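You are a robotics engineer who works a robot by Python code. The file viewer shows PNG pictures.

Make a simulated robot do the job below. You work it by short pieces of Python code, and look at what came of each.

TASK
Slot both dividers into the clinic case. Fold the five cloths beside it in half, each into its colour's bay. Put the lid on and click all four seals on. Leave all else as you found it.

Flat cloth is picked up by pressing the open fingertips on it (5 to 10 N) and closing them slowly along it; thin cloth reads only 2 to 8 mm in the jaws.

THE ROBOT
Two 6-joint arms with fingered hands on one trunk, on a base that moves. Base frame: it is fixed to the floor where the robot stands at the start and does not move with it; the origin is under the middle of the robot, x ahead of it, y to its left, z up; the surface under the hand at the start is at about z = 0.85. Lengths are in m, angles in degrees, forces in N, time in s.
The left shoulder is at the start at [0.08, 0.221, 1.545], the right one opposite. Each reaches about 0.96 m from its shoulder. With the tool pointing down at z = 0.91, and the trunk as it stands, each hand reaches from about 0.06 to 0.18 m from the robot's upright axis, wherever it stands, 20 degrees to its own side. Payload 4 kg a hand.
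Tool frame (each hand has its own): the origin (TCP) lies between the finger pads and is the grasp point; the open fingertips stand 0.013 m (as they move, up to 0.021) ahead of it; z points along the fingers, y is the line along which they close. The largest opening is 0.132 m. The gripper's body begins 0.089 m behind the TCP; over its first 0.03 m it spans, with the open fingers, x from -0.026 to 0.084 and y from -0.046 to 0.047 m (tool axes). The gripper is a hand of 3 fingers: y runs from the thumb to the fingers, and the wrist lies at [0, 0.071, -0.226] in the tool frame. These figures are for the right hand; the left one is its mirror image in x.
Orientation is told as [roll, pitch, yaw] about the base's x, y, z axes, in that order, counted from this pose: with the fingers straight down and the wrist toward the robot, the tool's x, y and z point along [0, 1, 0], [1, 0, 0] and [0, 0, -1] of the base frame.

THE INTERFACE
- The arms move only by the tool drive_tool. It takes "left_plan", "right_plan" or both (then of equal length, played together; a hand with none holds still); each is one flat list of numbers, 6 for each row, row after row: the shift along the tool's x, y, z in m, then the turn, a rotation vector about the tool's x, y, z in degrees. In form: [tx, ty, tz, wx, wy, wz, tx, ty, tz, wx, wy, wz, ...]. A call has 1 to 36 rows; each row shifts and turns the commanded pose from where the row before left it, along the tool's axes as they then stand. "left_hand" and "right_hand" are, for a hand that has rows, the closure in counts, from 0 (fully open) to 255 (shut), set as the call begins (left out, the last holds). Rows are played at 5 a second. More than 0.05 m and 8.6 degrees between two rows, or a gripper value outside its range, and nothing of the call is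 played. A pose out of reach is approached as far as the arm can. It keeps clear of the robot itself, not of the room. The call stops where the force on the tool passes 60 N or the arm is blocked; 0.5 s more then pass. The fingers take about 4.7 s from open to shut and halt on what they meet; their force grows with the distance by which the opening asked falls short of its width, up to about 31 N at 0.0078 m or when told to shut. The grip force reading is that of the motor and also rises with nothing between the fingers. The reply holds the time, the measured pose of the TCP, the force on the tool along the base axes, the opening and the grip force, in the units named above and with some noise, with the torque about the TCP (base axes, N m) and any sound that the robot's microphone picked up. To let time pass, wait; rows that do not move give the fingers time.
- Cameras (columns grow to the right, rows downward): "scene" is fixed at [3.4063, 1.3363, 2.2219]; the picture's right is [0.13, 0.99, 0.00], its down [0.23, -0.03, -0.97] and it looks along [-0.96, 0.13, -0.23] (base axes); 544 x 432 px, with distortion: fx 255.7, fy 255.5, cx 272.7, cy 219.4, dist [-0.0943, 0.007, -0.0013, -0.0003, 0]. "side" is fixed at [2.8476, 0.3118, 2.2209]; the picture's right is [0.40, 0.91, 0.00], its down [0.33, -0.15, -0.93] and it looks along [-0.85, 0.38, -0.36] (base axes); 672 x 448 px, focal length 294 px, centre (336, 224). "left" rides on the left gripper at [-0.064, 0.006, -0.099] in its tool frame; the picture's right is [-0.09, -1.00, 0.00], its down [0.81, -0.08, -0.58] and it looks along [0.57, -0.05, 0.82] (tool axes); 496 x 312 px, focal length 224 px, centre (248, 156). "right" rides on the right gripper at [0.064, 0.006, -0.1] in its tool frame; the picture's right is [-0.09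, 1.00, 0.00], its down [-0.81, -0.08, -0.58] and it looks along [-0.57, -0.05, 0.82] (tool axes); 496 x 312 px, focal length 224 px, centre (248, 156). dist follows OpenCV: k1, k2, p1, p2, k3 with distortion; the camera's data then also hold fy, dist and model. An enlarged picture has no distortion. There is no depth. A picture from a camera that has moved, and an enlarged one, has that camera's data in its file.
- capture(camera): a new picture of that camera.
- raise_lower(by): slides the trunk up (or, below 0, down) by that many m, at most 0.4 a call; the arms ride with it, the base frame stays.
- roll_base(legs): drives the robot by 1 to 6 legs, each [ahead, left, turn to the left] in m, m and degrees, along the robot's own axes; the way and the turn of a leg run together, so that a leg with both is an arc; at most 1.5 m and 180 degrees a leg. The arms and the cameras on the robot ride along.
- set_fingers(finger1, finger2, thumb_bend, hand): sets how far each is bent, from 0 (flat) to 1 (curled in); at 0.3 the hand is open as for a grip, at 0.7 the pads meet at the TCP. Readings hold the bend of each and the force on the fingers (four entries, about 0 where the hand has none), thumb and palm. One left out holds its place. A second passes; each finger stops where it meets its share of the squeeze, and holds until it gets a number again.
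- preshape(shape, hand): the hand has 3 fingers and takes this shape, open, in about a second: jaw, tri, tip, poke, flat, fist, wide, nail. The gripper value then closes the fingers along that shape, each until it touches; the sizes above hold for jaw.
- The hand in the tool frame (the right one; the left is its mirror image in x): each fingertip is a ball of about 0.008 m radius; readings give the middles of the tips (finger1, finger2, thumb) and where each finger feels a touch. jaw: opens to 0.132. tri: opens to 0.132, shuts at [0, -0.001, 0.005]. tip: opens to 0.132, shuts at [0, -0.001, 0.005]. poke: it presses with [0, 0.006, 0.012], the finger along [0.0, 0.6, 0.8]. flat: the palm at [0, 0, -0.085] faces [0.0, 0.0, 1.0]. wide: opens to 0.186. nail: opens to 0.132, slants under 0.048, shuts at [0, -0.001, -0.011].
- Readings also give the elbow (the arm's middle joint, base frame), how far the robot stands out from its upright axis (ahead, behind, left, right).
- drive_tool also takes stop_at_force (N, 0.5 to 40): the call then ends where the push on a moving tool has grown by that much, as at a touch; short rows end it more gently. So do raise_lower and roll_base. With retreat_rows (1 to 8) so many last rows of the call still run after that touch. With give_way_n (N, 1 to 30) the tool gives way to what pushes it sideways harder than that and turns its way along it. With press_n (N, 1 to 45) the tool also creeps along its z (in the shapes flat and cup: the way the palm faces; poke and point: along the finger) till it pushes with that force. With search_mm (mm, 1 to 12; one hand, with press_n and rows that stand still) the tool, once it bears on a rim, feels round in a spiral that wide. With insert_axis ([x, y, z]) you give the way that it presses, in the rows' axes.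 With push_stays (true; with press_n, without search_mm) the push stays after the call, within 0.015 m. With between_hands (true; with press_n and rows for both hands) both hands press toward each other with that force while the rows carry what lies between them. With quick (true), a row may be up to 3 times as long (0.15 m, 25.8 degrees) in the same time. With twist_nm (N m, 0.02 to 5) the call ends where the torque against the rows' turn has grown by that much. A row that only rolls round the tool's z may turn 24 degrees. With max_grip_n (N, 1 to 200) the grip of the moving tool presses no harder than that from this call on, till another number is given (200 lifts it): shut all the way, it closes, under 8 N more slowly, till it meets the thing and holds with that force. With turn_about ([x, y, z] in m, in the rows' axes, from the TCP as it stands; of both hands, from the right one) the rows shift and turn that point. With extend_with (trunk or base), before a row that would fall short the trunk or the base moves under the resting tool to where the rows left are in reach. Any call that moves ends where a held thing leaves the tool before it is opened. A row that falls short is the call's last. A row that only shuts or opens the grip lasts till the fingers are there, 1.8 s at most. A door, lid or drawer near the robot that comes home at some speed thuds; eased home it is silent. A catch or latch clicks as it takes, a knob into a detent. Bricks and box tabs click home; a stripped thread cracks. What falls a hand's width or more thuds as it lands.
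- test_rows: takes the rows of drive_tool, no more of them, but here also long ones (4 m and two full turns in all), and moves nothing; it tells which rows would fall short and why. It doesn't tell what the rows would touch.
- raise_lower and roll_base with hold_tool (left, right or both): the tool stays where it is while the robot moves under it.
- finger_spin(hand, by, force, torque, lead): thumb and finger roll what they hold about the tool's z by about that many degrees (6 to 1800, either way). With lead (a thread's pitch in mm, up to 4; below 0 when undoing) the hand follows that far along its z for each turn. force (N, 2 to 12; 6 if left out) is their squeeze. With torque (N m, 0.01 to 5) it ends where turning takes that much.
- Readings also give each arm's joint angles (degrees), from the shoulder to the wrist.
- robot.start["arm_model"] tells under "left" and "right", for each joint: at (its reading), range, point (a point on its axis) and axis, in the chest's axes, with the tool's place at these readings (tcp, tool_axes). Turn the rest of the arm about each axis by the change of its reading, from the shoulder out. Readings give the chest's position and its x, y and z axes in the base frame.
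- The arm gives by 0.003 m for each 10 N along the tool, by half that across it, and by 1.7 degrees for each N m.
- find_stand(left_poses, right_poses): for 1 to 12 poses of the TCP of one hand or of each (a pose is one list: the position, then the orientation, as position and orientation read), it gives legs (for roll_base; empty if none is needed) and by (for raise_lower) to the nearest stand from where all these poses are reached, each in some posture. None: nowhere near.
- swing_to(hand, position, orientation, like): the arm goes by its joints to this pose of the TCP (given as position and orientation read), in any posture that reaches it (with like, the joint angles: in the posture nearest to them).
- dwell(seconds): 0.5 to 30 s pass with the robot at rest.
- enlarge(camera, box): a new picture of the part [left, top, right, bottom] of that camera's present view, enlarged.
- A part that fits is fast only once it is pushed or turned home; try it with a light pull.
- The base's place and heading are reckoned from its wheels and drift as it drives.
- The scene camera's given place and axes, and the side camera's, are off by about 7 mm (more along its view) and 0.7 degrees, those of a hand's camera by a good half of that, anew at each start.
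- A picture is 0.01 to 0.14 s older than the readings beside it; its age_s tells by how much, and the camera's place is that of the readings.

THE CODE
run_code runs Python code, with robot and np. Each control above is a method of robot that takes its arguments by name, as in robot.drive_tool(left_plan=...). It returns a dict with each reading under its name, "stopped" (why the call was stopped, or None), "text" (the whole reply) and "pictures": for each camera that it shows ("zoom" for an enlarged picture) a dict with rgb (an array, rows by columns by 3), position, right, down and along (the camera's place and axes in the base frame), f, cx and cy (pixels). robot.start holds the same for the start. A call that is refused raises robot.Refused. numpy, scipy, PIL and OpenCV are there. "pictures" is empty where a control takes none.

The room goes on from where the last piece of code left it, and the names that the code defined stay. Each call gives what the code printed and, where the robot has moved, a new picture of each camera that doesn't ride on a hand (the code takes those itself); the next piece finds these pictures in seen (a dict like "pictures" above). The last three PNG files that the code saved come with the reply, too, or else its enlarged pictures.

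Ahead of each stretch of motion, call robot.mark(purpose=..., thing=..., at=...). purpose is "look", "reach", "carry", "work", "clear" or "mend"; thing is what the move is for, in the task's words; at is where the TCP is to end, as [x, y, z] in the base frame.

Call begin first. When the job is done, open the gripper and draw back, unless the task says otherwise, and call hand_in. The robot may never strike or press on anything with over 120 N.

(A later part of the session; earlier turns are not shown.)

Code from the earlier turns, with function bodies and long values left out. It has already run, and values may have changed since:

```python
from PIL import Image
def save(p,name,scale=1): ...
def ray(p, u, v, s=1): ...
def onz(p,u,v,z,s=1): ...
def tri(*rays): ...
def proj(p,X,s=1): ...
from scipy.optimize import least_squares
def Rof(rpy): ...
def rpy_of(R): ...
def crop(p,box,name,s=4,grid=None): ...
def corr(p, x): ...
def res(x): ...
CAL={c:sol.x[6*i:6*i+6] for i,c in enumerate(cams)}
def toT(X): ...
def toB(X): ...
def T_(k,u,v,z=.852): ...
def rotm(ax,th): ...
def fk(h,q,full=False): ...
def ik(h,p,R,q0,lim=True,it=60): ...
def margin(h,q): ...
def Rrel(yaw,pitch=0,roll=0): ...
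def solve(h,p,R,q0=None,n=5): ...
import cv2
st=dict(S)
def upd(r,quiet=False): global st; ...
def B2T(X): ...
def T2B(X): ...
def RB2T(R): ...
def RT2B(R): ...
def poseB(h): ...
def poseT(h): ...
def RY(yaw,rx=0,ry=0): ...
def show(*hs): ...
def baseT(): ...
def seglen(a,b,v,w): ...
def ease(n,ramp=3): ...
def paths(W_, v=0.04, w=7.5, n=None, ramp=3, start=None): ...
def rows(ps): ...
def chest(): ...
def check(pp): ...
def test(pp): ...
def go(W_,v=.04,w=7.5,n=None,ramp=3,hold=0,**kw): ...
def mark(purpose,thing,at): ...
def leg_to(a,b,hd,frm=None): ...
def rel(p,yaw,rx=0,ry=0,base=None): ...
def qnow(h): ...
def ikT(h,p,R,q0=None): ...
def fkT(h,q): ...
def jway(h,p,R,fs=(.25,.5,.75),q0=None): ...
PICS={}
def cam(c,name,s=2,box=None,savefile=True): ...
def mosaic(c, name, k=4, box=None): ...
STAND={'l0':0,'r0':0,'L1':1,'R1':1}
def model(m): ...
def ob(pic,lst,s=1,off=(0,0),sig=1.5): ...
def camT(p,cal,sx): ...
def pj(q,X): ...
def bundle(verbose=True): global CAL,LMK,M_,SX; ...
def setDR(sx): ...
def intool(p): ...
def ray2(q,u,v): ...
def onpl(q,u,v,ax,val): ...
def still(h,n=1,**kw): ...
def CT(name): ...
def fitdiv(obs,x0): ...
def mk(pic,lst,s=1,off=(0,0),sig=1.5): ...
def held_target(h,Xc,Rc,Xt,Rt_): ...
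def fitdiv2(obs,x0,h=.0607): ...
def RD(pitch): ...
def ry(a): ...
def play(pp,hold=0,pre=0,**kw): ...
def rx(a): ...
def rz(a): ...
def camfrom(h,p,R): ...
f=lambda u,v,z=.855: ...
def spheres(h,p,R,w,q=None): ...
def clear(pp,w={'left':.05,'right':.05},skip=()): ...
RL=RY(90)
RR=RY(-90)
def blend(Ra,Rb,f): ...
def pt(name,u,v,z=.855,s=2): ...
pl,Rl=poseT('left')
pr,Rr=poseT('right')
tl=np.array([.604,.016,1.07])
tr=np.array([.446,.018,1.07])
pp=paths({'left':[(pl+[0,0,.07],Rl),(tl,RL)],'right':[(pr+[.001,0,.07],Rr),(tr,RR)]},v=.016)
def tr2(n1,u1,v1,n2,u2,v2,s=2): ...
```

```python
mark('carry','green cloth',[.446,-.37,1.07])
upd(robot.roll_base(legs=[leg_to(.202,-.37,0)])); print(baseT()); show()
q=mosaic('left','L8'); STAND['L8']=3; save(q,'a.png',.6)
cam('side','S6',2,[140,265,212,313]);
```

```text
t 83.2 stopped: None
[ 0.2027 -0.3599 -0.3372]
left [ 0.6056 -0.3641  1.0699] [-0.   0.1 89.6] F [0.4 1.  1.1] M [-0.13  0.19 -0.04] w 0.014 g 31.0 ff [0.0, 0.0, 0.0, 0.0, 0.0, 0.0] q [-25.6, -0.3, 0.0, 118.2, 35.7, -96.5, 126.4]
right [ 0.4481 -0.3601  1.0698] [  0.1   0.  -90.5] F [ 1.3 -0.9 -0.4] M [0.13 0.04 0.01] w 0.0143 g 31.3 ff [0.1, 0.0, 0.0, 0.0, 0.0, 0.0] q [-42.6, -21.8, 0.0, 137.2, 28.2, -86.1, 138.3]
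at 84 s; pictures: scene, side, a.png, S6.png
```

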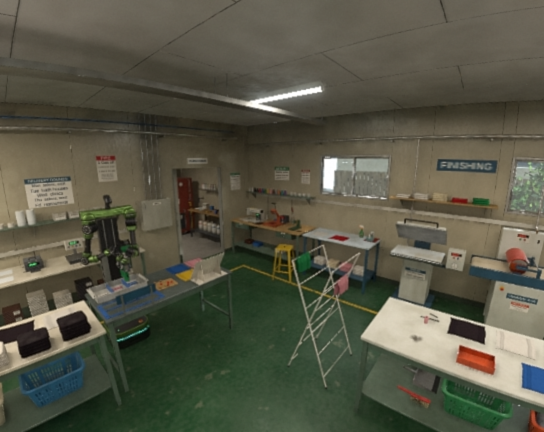

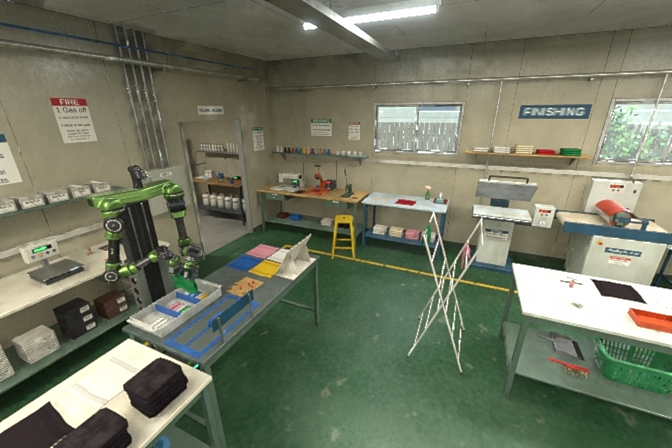

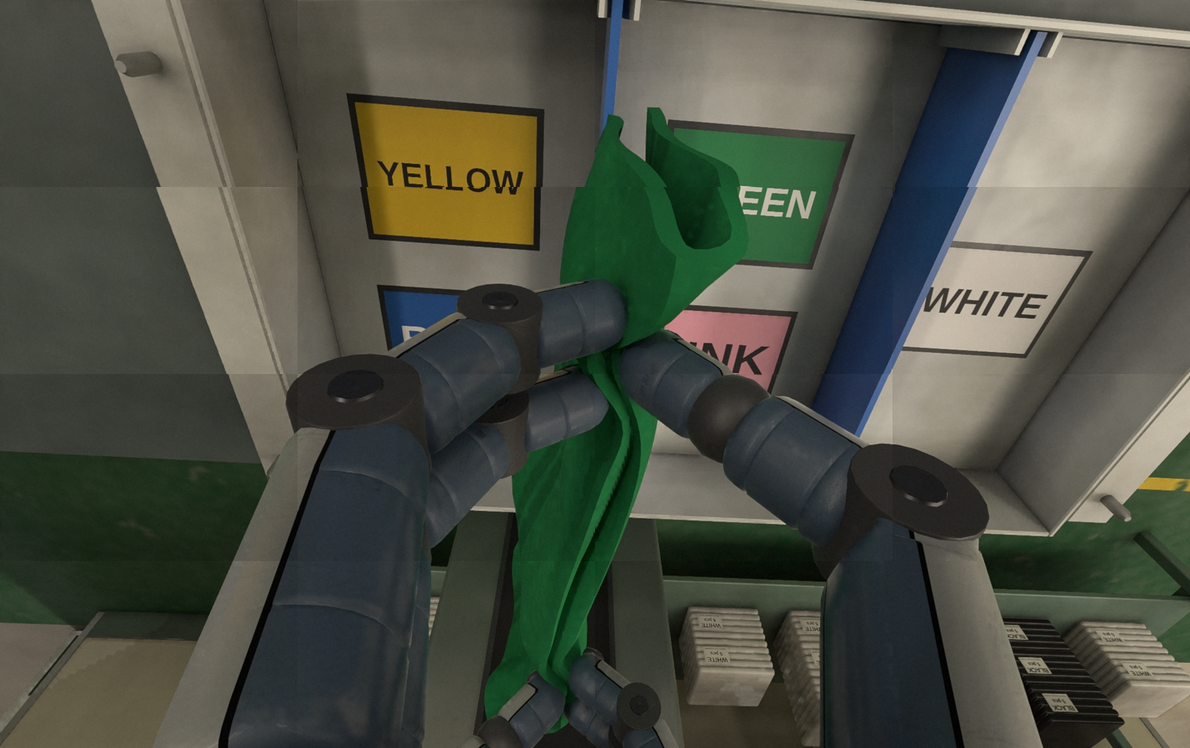

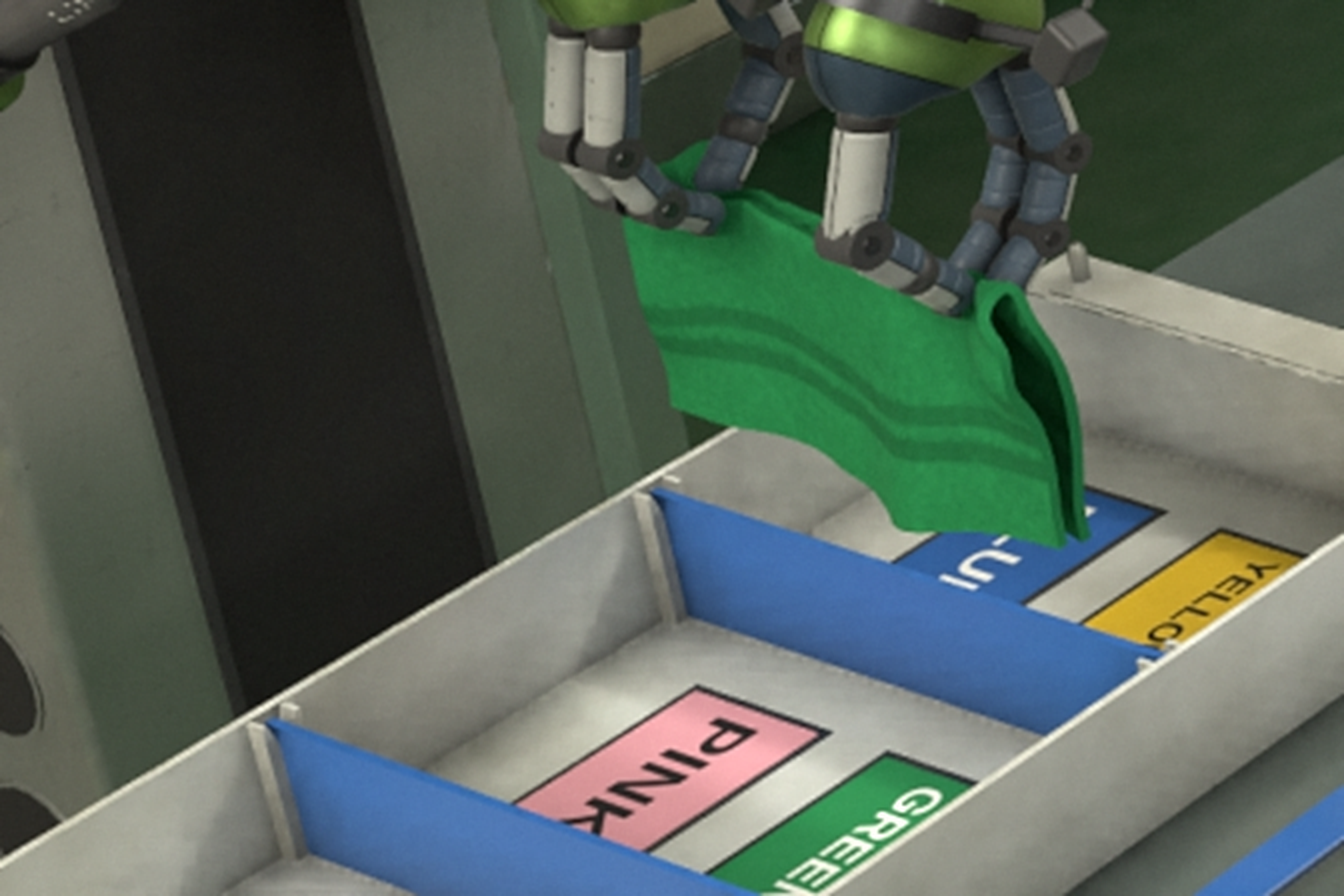

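```python
def loc(name,picks,s=1,off=(0,0)):
    p=PICS[name]
    def f(x):
        q=camT(p,CAL[p['cam']],x); return np.concatenate([(pj(q,LMK[n] if isinstance(n,str) else n)-[(u+off[0]+.5)/s,(v+off[1]+.5)/s])/(p['f']/500) for n,u,v in picks]+[(x-CUR)/[.02,.02,.5]])
    so=least_squares(f,CUR.copy()); print('drift',so.x,'res',so.fun[:-3].round(1)); return so.x
def use(x):
    global CUR; CUR=np.array(x); setDR(CUR)
def CT(name):
    p=PICS[name]; 
    return camT(p,CAL[p['cam']],np.zeros(3) if p['cam'] in('side','scene') else (SX[STAND[name]] if name in STAND else CUR))
del STAND['L8']; CUR=SX[2].copy()
q=mosaic('left','L8')
def marks(name,names,half=60,z=2,out='a.png'):
    q=CT(name); tiles=[]
    for n in names:
        u,v=pj(q,LMK[n] if isinstance(n,str) else n); x0,y0=int(u)-half,int(v)-half
        t=np.array(Image.fromarray(PICS[name]['rgb']).crop((x0,y0,x0+2*half,y0+2*half)).resize((2*half*z,2*half*z),Image.BICUBIC))
        cv2.drawMarker(t,(int((u-x0)*z),int((v-y0)*z)),(255,0,255),cv2.MARKER_CROSS,9,1); cv2.putText(t,str(n)[:10],(3,14),0,.5,(255,255,0),1); tiles.append(t)
        print(n,np.round([u,v],1))
    Image.fromarray(np.hstack(tiles)).save(out)
use(loc('L8',[('pinLF',121,65),('pinRN',1128,517),('slotRF',1040,31)],s=.6))
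marks('L8',['pinLF','pinRN','slotRF','ctRN']); show()
```

```text
drift [-0.0005 -0.0038 -0.1649] res [-4.2  3.8 -3.4  1.1  6.5 -0.7]
pinLF [194.9 116. ]
pinRN [1874.7  864.4]
slotRF [1745.8   51.2]
ctRN [1749.7  896. ]
left [ 0.6024 -0.3703  1.0699] [ 0.   0.1 89.3] F [0.4 1.  1.1] M [-0.13  0.19 -0.04] w 0.014 g 31.0 ff [0.0, 0.0, 0.0, 0.0, 0.0, 0.0] q [-25.6, -0.3, 0.0, 118.2, 35.7, -96.5, 126.4]
right [ 0.4449 -0.3656  1.0698] [  0.1   0.  -90.8] F [ 1.3 -0.9 -0.4] M [0.13 0.04 0.01] w 0.0143 g 31.3 ff [0.1, 0.0, 0.0, 0.0, 0.0, 0.0] q [-42.6, -21.8, 0.0, 137.2, 28.2, -86.1, 138.3]
at 84 s; pictures: a.png
```

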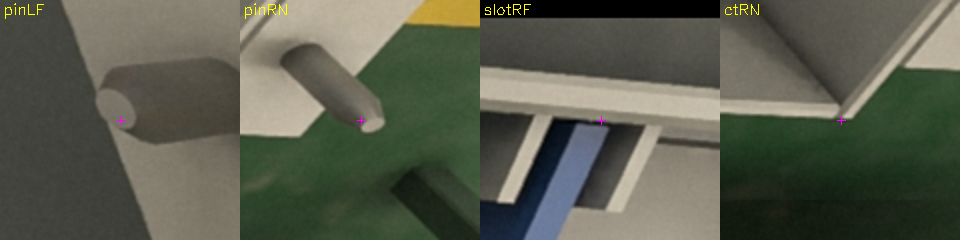

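```python
def two(lst,al=.606,ar=.448,**kw):
    return paths({'left':[([al,b,z],rx(t)@RL) for b,z,t in lst],'right':[([ar,b+.001,z],rx(t)@RR) for b,z,t in lst]},**kw)
mark('carry','green cloth',[.448,-.489,.884])
pp=two([(-.397,1.02,0),(-.402,.972,0),(-.426,.951,0),(-.458,.921,0)],v=.014); check(pp); play(pp)
cam('left','l3'); cam('scene','C6',2,[96,264,142,301]); cam('side','S6',2,[140,278,206,322]);
```

```text
left 15 rows; min margin 19.0 at 0 max err 0.0001 max dq 3 end q [-36.   4.  87.  34. -69. 121.]
right 15 rows; min margin 10.5 at 0 max err 0.0002 max dq 4 end q [-19. -30. 117.  39. -76. 102.]
t 88.1 stopped: None
  | left joints allow a turn about the tool's z of: [80.0, -40.0]
  | right joints allow a turn about the tool's z of: [50.0, -60.0]
left [ 0.6059 -0.46    0.921 ] [ 0.1 -0.1 89.8] F [0.5 1.8 1.1] M [-0.26  0.27 -0.05] w 0.014 g 31.3 ff [0.0, 0.0, 0.0, 0.0, 0.0, 0.0] q [-36.5, 3.6, 0.0, 88.3, 33.4, -69.0, 121.1]
right [ 0.4477 -0.4593  0.921 ] [ -0.1   0.1 -90.3] F [ 1.5 -0.3  0.4] M [0.01 0.06 0.01] w 0.0143 g 30.8 ff [0.1, 0.0, 0.0, 0.0, 0.0, 0.0] q [-19.2, -31.1, 0.0, 117.8, 39.0, -75.3, 102.6]
at 88 s; pictures: scene, side, l3.png, C6.png, S6.png
```

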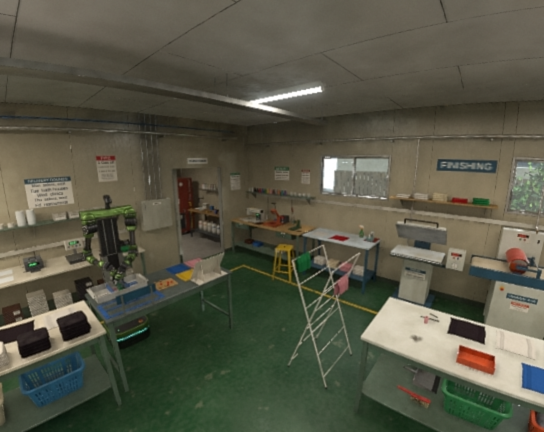

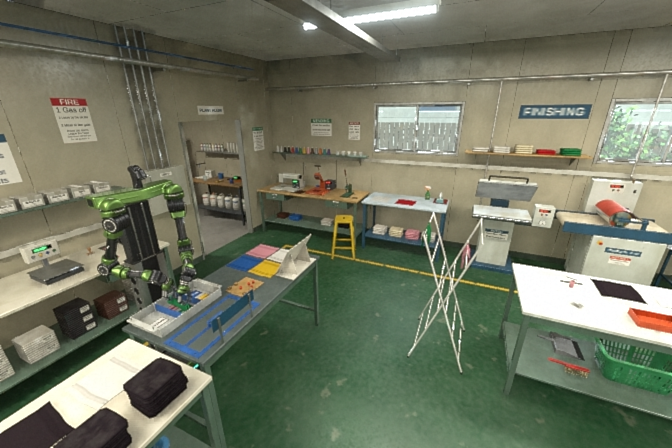

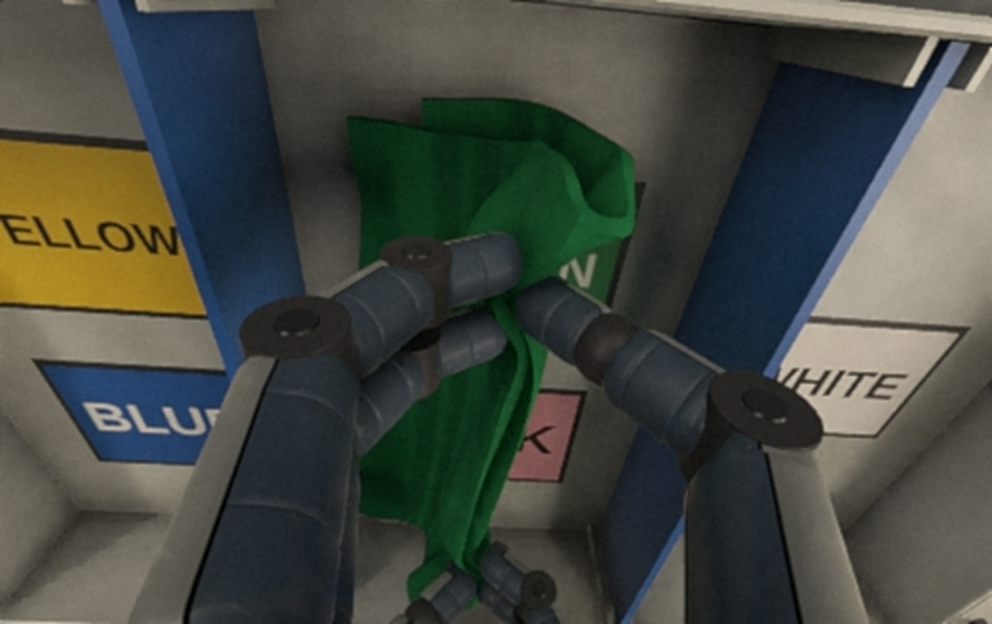

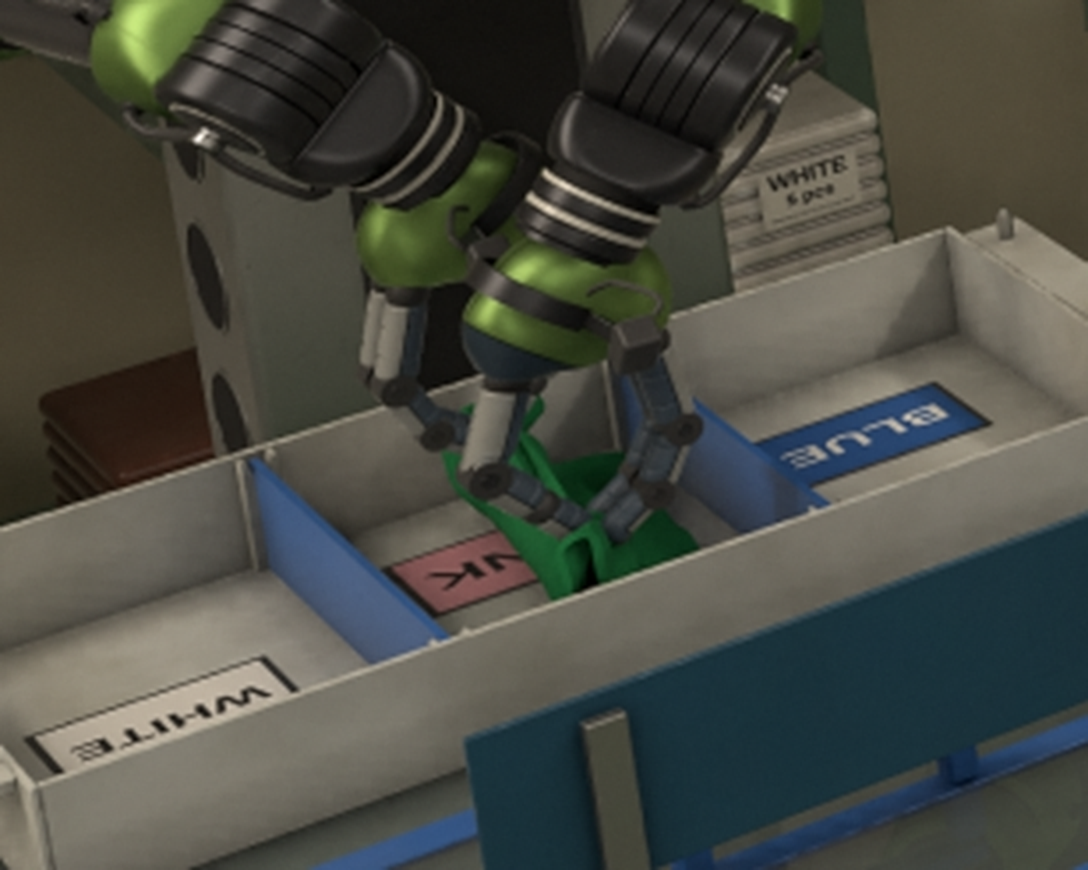

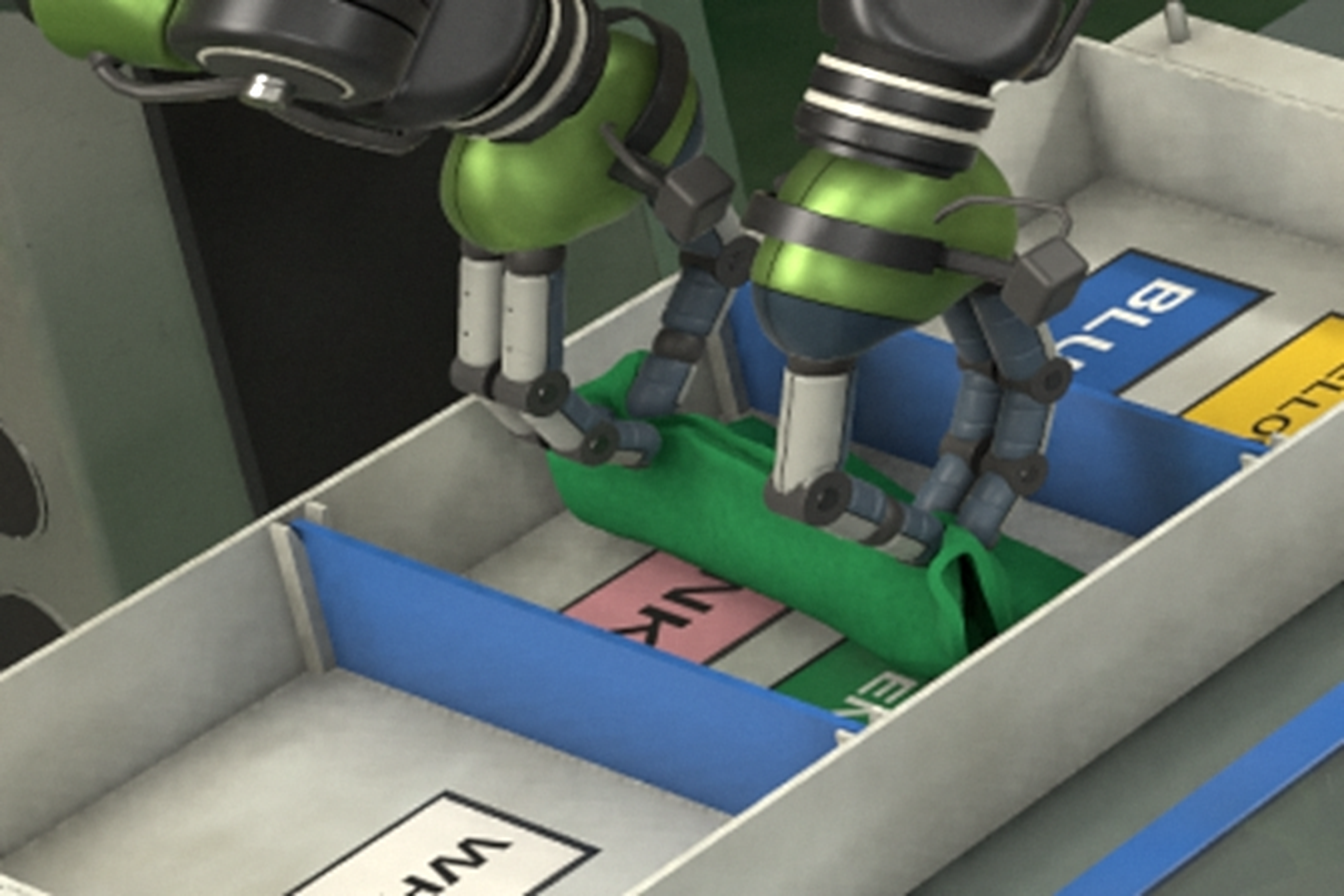

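```python
STAND.pop('l3',None); STAND.pop('r3',None)
cam('right','r3')
print('top corner',pt('l3',348,118,.862),'bottom corner',pt('l3',423,99,.858),'top edge',pt('l3',360,250,.862),pt('l3',362,512,.862))
q=mosaic('left','L9',box=(124,0,372,312)); save(q,'a.png',.8)
```

```text
top corner [ 0.637  -0.4055] bottom corner [ 0.6442 -0.4299] top edge [ 0.5879 -0.4053] [ 0.4037 -0.3911]
at 88 s; pictures: r3.png, a.png
```

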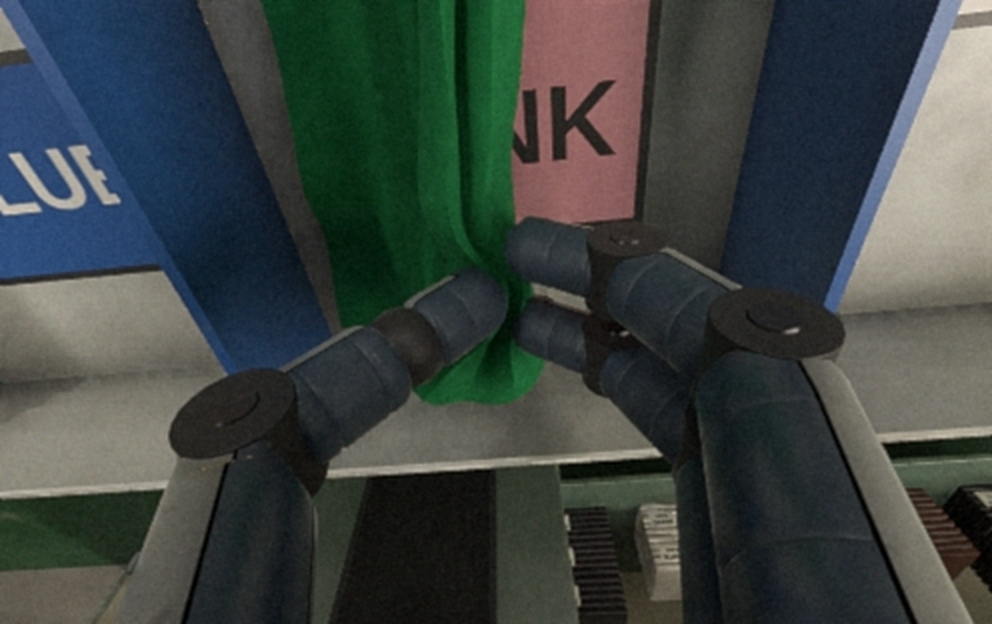

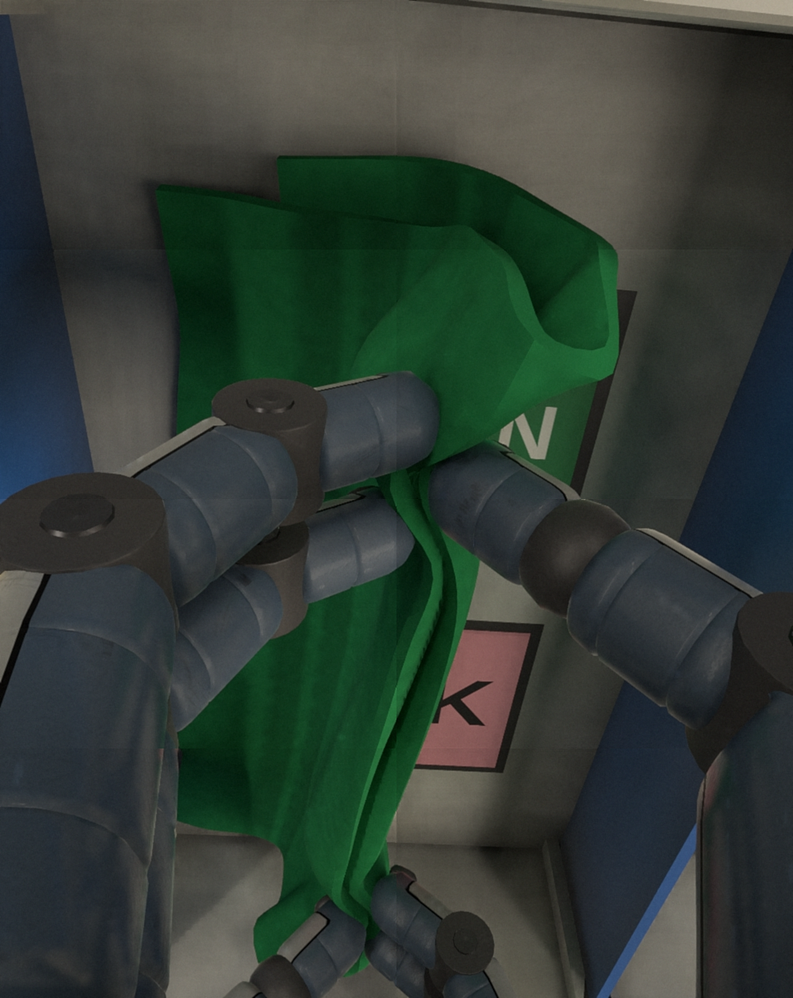

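```python
mark('mend','green cloth (even up its edges)',[.448,-.378,.97])
pp=two([(-.428,.953,0),(-.398,.975,0),(-.377,.974,0)],v=.016); play(pp)
cam('left','l4')
mark('carry','green cloth',[.448,-.493,.886])
pp=two([(-.380,.962,0),(-.398,.946,0),(-.430,.916,0),(-.465,.892,0),(-.493,.886,0)],v=.013); check(pp); play(pp)
cam('left','l3'); cam('side','S6',2,[140,278,206,322]);
```

```text
t 90.4 stopped: None
  | left joints allow a turn about the tool's z of: [50.0, -40.0]
  | right joints allow a turn about the tool's z of: [30.0, -60.0]
left [ 0.6056 -0.3762  0.9741] [ 0.   0.1 90.3] F [0.7 1.2 0.8] M [-0.18  0.25 -0.07] w 0.014 g 31.2 ff [0.0, 0.0, 0.0, 0.0, 0.0, 0.0] q [-25.9, -3.2, 0.0, 104.8, 35.5, -82.5, 118.0]
right [ 0.4478 -0.3759  0.9738] [ -0.1   0.  -89.8] F [ 1.5 -0.9 -0.3] M [0.1  0.06 0.03] w 0.0143 g 30.8 ff [0.0, 0.1, 0.0, 0.0, 0.1, 0.0] q [-40.2, -25.0, 0.0, 123.1, 31.3, -72.7, 126.9]
left 13 rows; min margin 32.9 at 0 max err 0.0001 max dq 3 end q [-40.   8.  77.  34. -61. 120.]
right 13 rows; min margin 25.0 at 0 max err 0.0001 max dq 4 end q [ -9. -30. 111.  41. -78.  90.]
t 93.8 stopped: None
  | left joints allow a turn about the tool's z of: [310.0, -30.0]
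  | right joints allow a turn about the tool's z of: [50.0, -60.0]
left [ 0.606  -0.4927  0.886 ] [-0.3 -0.4 89.8] F [0.5 1.7 0.9] M [-0.21  0.24 -0.06] w 0.014 g 31.0 ff [0.1, 0.1, 0.1, 0.0, 0.1, 0.0] q [-40.3, 7.6, 0.0, 77.6, 33.3, -61.2, 120.4]
right [ 0.448  -0.4914  0.8857] [  0.1   0.  -89.8] F [ 1.2 -0.1 -0.2] M [ 0.02  0.02 -0.01] w 0.0143 g 30.6 ff [0.0, 0.0, 0.1, 0.0, 0.0, 0.1] q [-9.1, -31.1, 0.0, 111.8, 40.6, -77.4, 90.2]
at 94 s; pictures: scene, side, l4.png, l3.png, S6.png
```

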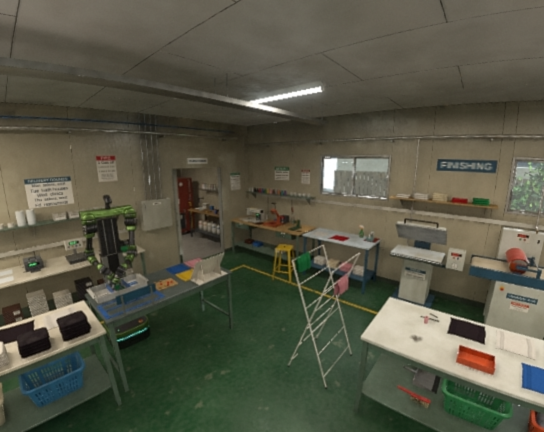

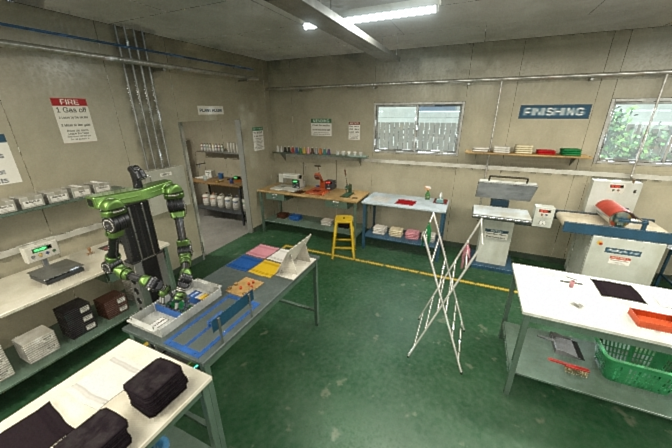

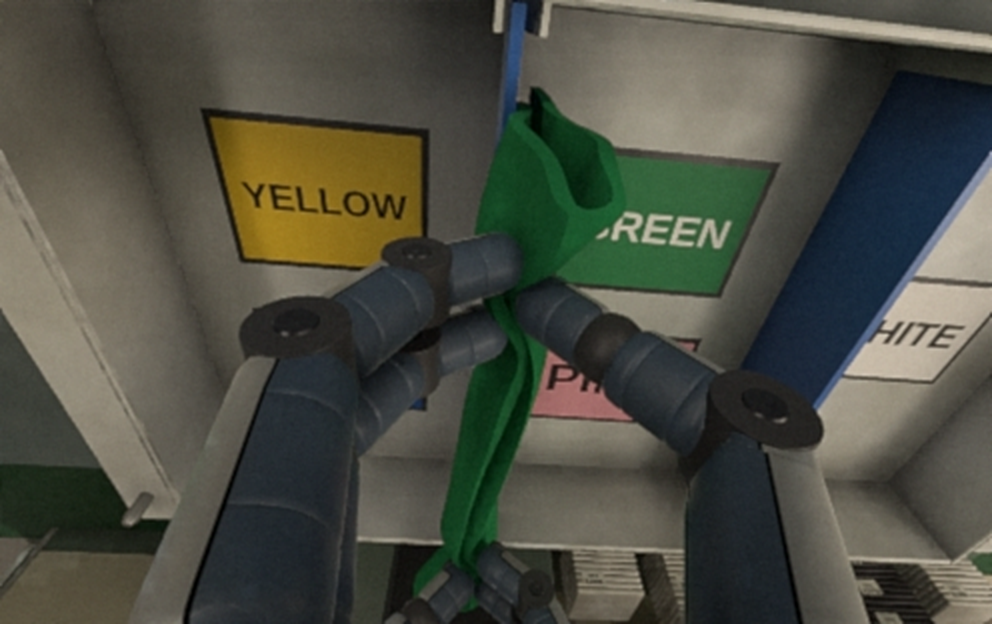

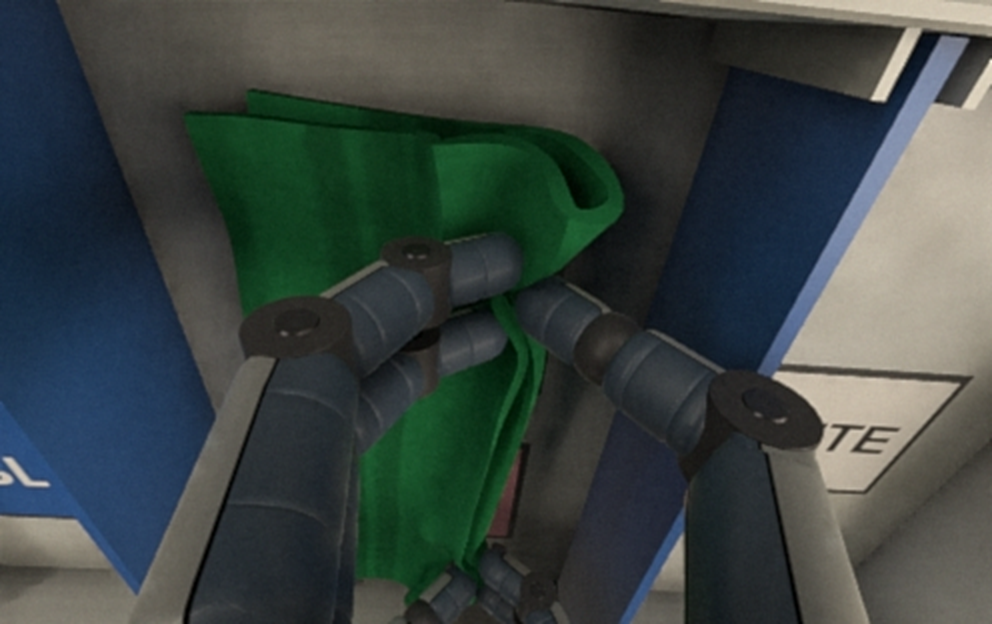

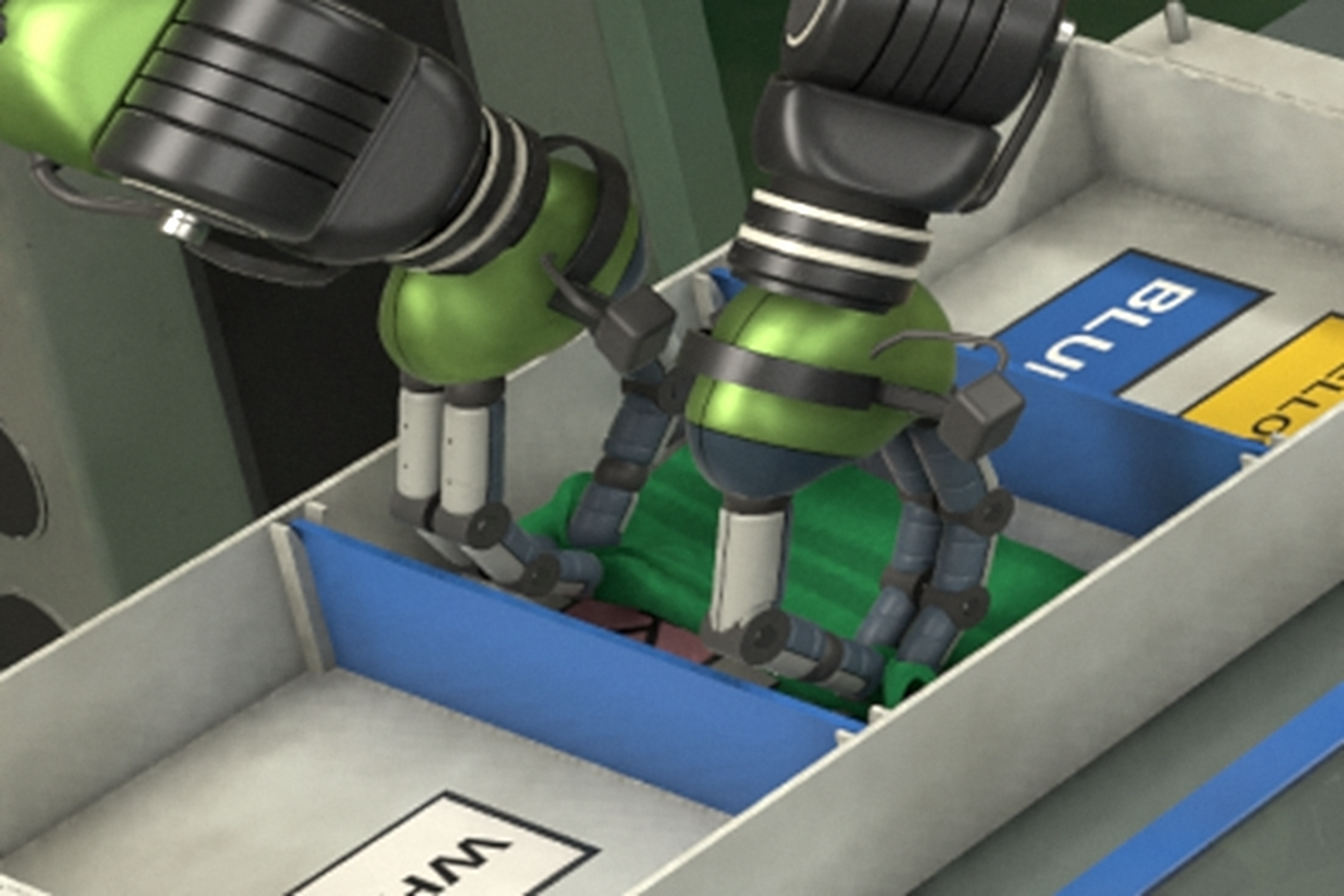

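```python
print('top corner',pt('l3',187,114,.862),'bottom corner',pt('l3',249,91,.858))
mark('clear','green cloth',[.448,-.49,.96])
pp=two([(-.490,.888,0)],n=3,ramp=1); play(pp,hold=1,left_hand=208,right_hand=208)
cam('left','l4')
pp=two([(-.492,.91,0),(-.495,.97,0)],v=.018); play(pp)
cam('left','l3'); cam('side','S6',2,[140,278,206,322]);
```

```text
top corner [ 0.6426 -0.4064] bottom corner [ 0.6488 -0.4218]
t 94.9 stopped: None
  | left joints allow a turn about the tool's z of: [310.0, -30.0]
  | right joints allow a turn about the tool's z of: [50.0, -60.0]
left [ 0.6062 -0.4906  0.8879] [ 0.1 -0.1 89.8] F [1.3 1.4 1.2] M [-0.23  0.2  -0.04] w 0.025 g 0.1 ff [0.1, 0.0, 0.0, 0.1, 0.0, 0.0] q [-39.7, 7.4, 0.0, 78.1, 33.9, -61.9, 120.1]
right [ 0.4483 -0.4894  0.8886] [  0.1   0.  -90.3] F [ 0.4 -0.5 -0.2] M [0.07 0.05 0.  ] w 0.0248 g 0.0 ff [0.1, 0.0, 0.1, 0.1, 0.1, 0.0] q [-9.8, -31.2, 0.0, 112.3, 40.5, -76.9, 91.5]
t 96.9 stopped: None
  | left joints allow a turn about the tool's z of: [70.0, -30.0]
  | right joints allow a turn about the tool's z of: [50.0, -40.0]
left [ 0.6061 -0.4941  0.9703] [-0.1  0.3 90.3] F [1.4 0.9 1.2] M [-0.14  0.2  -0.05] w 0.025 g 0.1 ff [0.1, 0.1, 0.1, 0.0, 0.1, 0.0] q [-40.1, 6.6, 0.0, 92.9, 30.6, -72.8, 128.8]
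right [ 0.4472 -0.4941  0.9697] [  0.    0.  -89.8] F [-0.5 -0.4 -0.3] M [ 0.07 -0.07 -0.02] w 0.024 g 0.1 ff [0.0, 0.0, 0.0, 0.1, 0.0, 0.1] q [-8.2, -33.3, 0.0, 127.1, 39.6, -88.0, 98.1]
at 97 s; pictures: scene, side, l4.png, l3.png, S6.png
```

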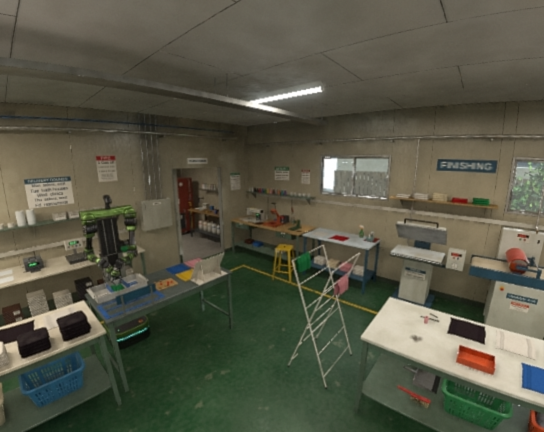

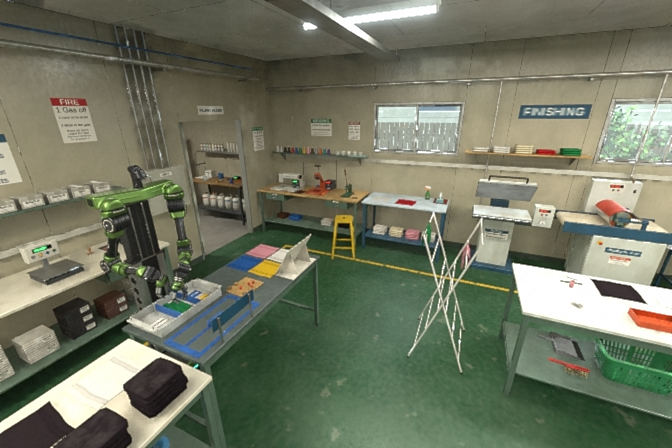

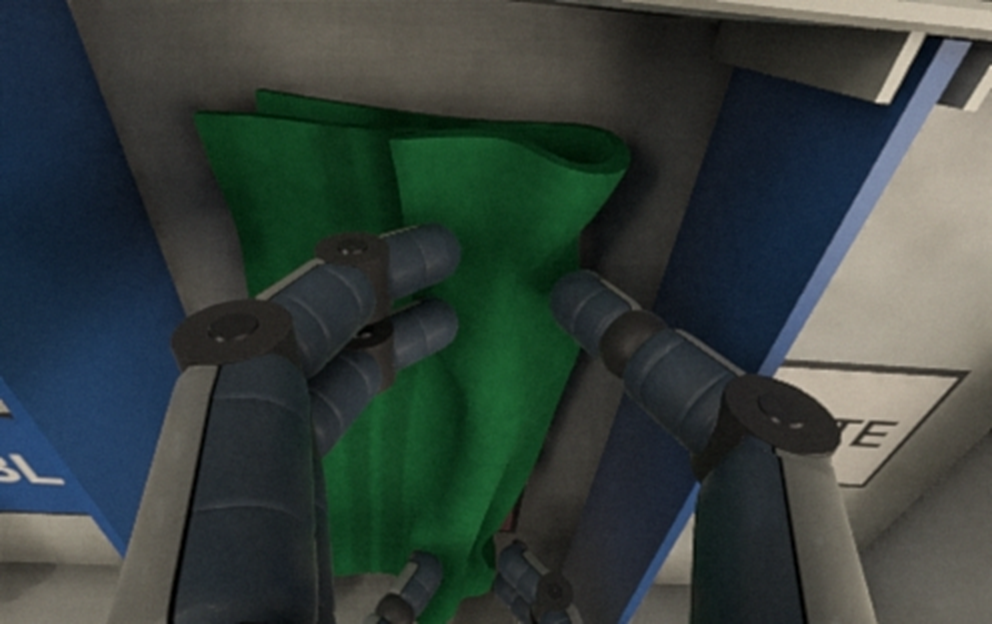

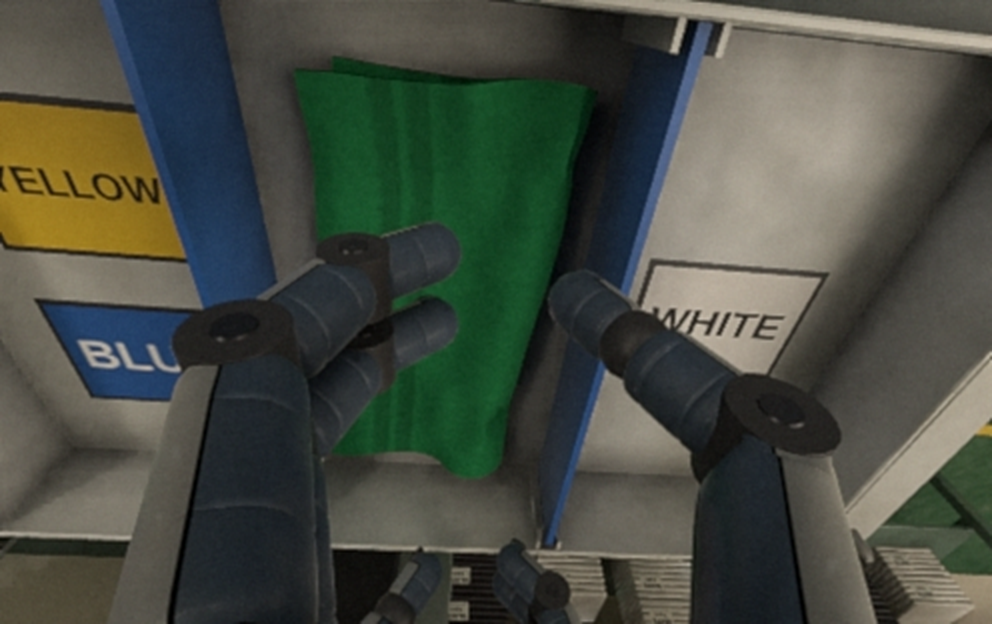

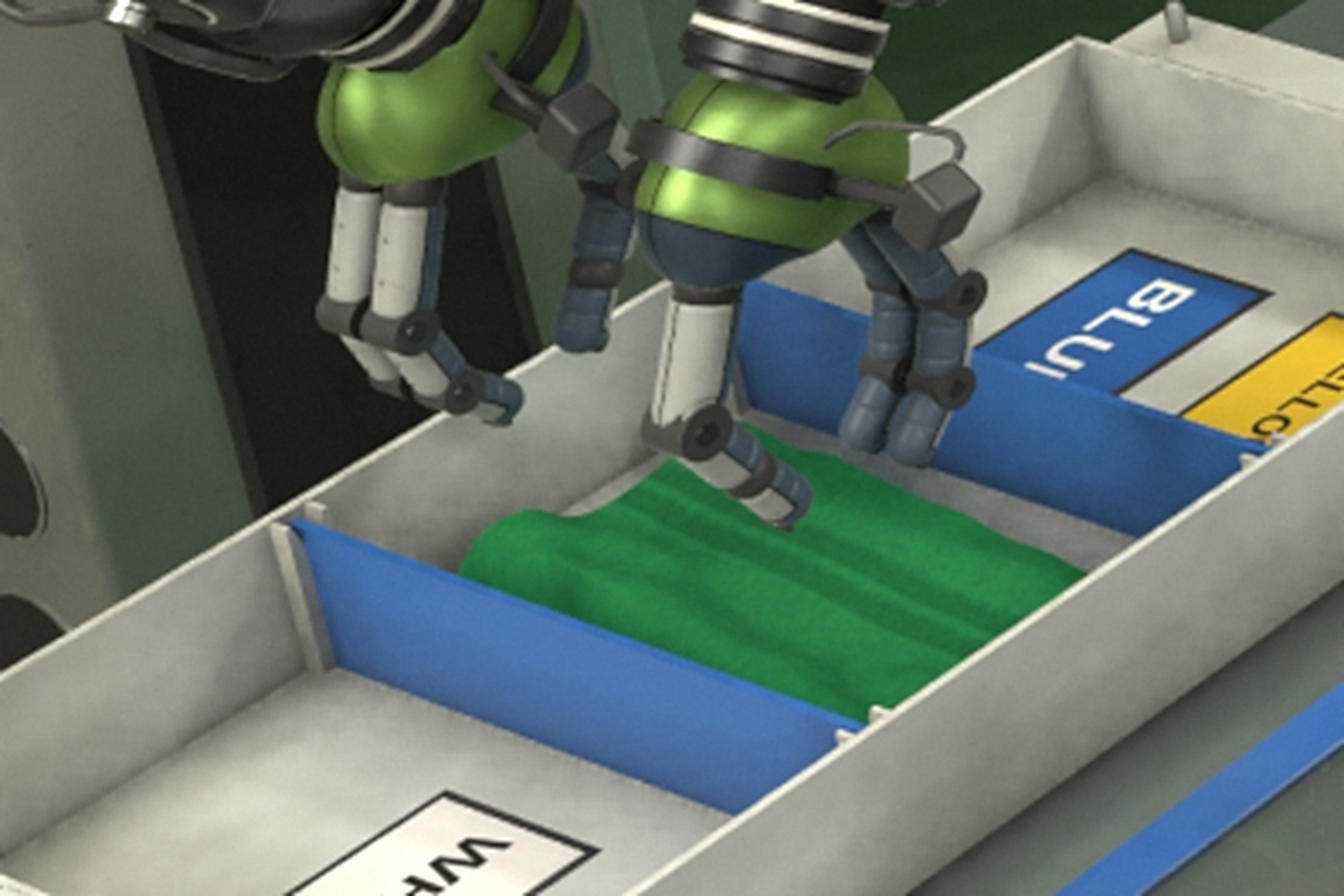

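```python
cam('right','r3'); cam('scene','C6',2,[100,272,136,301])
print([pt('l3',*x) for x in[(295,71,.862),(333,58,.858),(598,90,.865),(560,250,.865),(503,460,.868),(335,452,.862)]])
```

```text
[array([ 0.6423, -0.4061]), array([ 0.648 , -0.4209]), array([ 0.6474, -0.5316]), array([ 0.5727, -0.5289]), array([ 0.4063, -0.517 ]), array([ 0.3977, -0.3967])]
at 97 s; pictures: r3.png, C6.png
```

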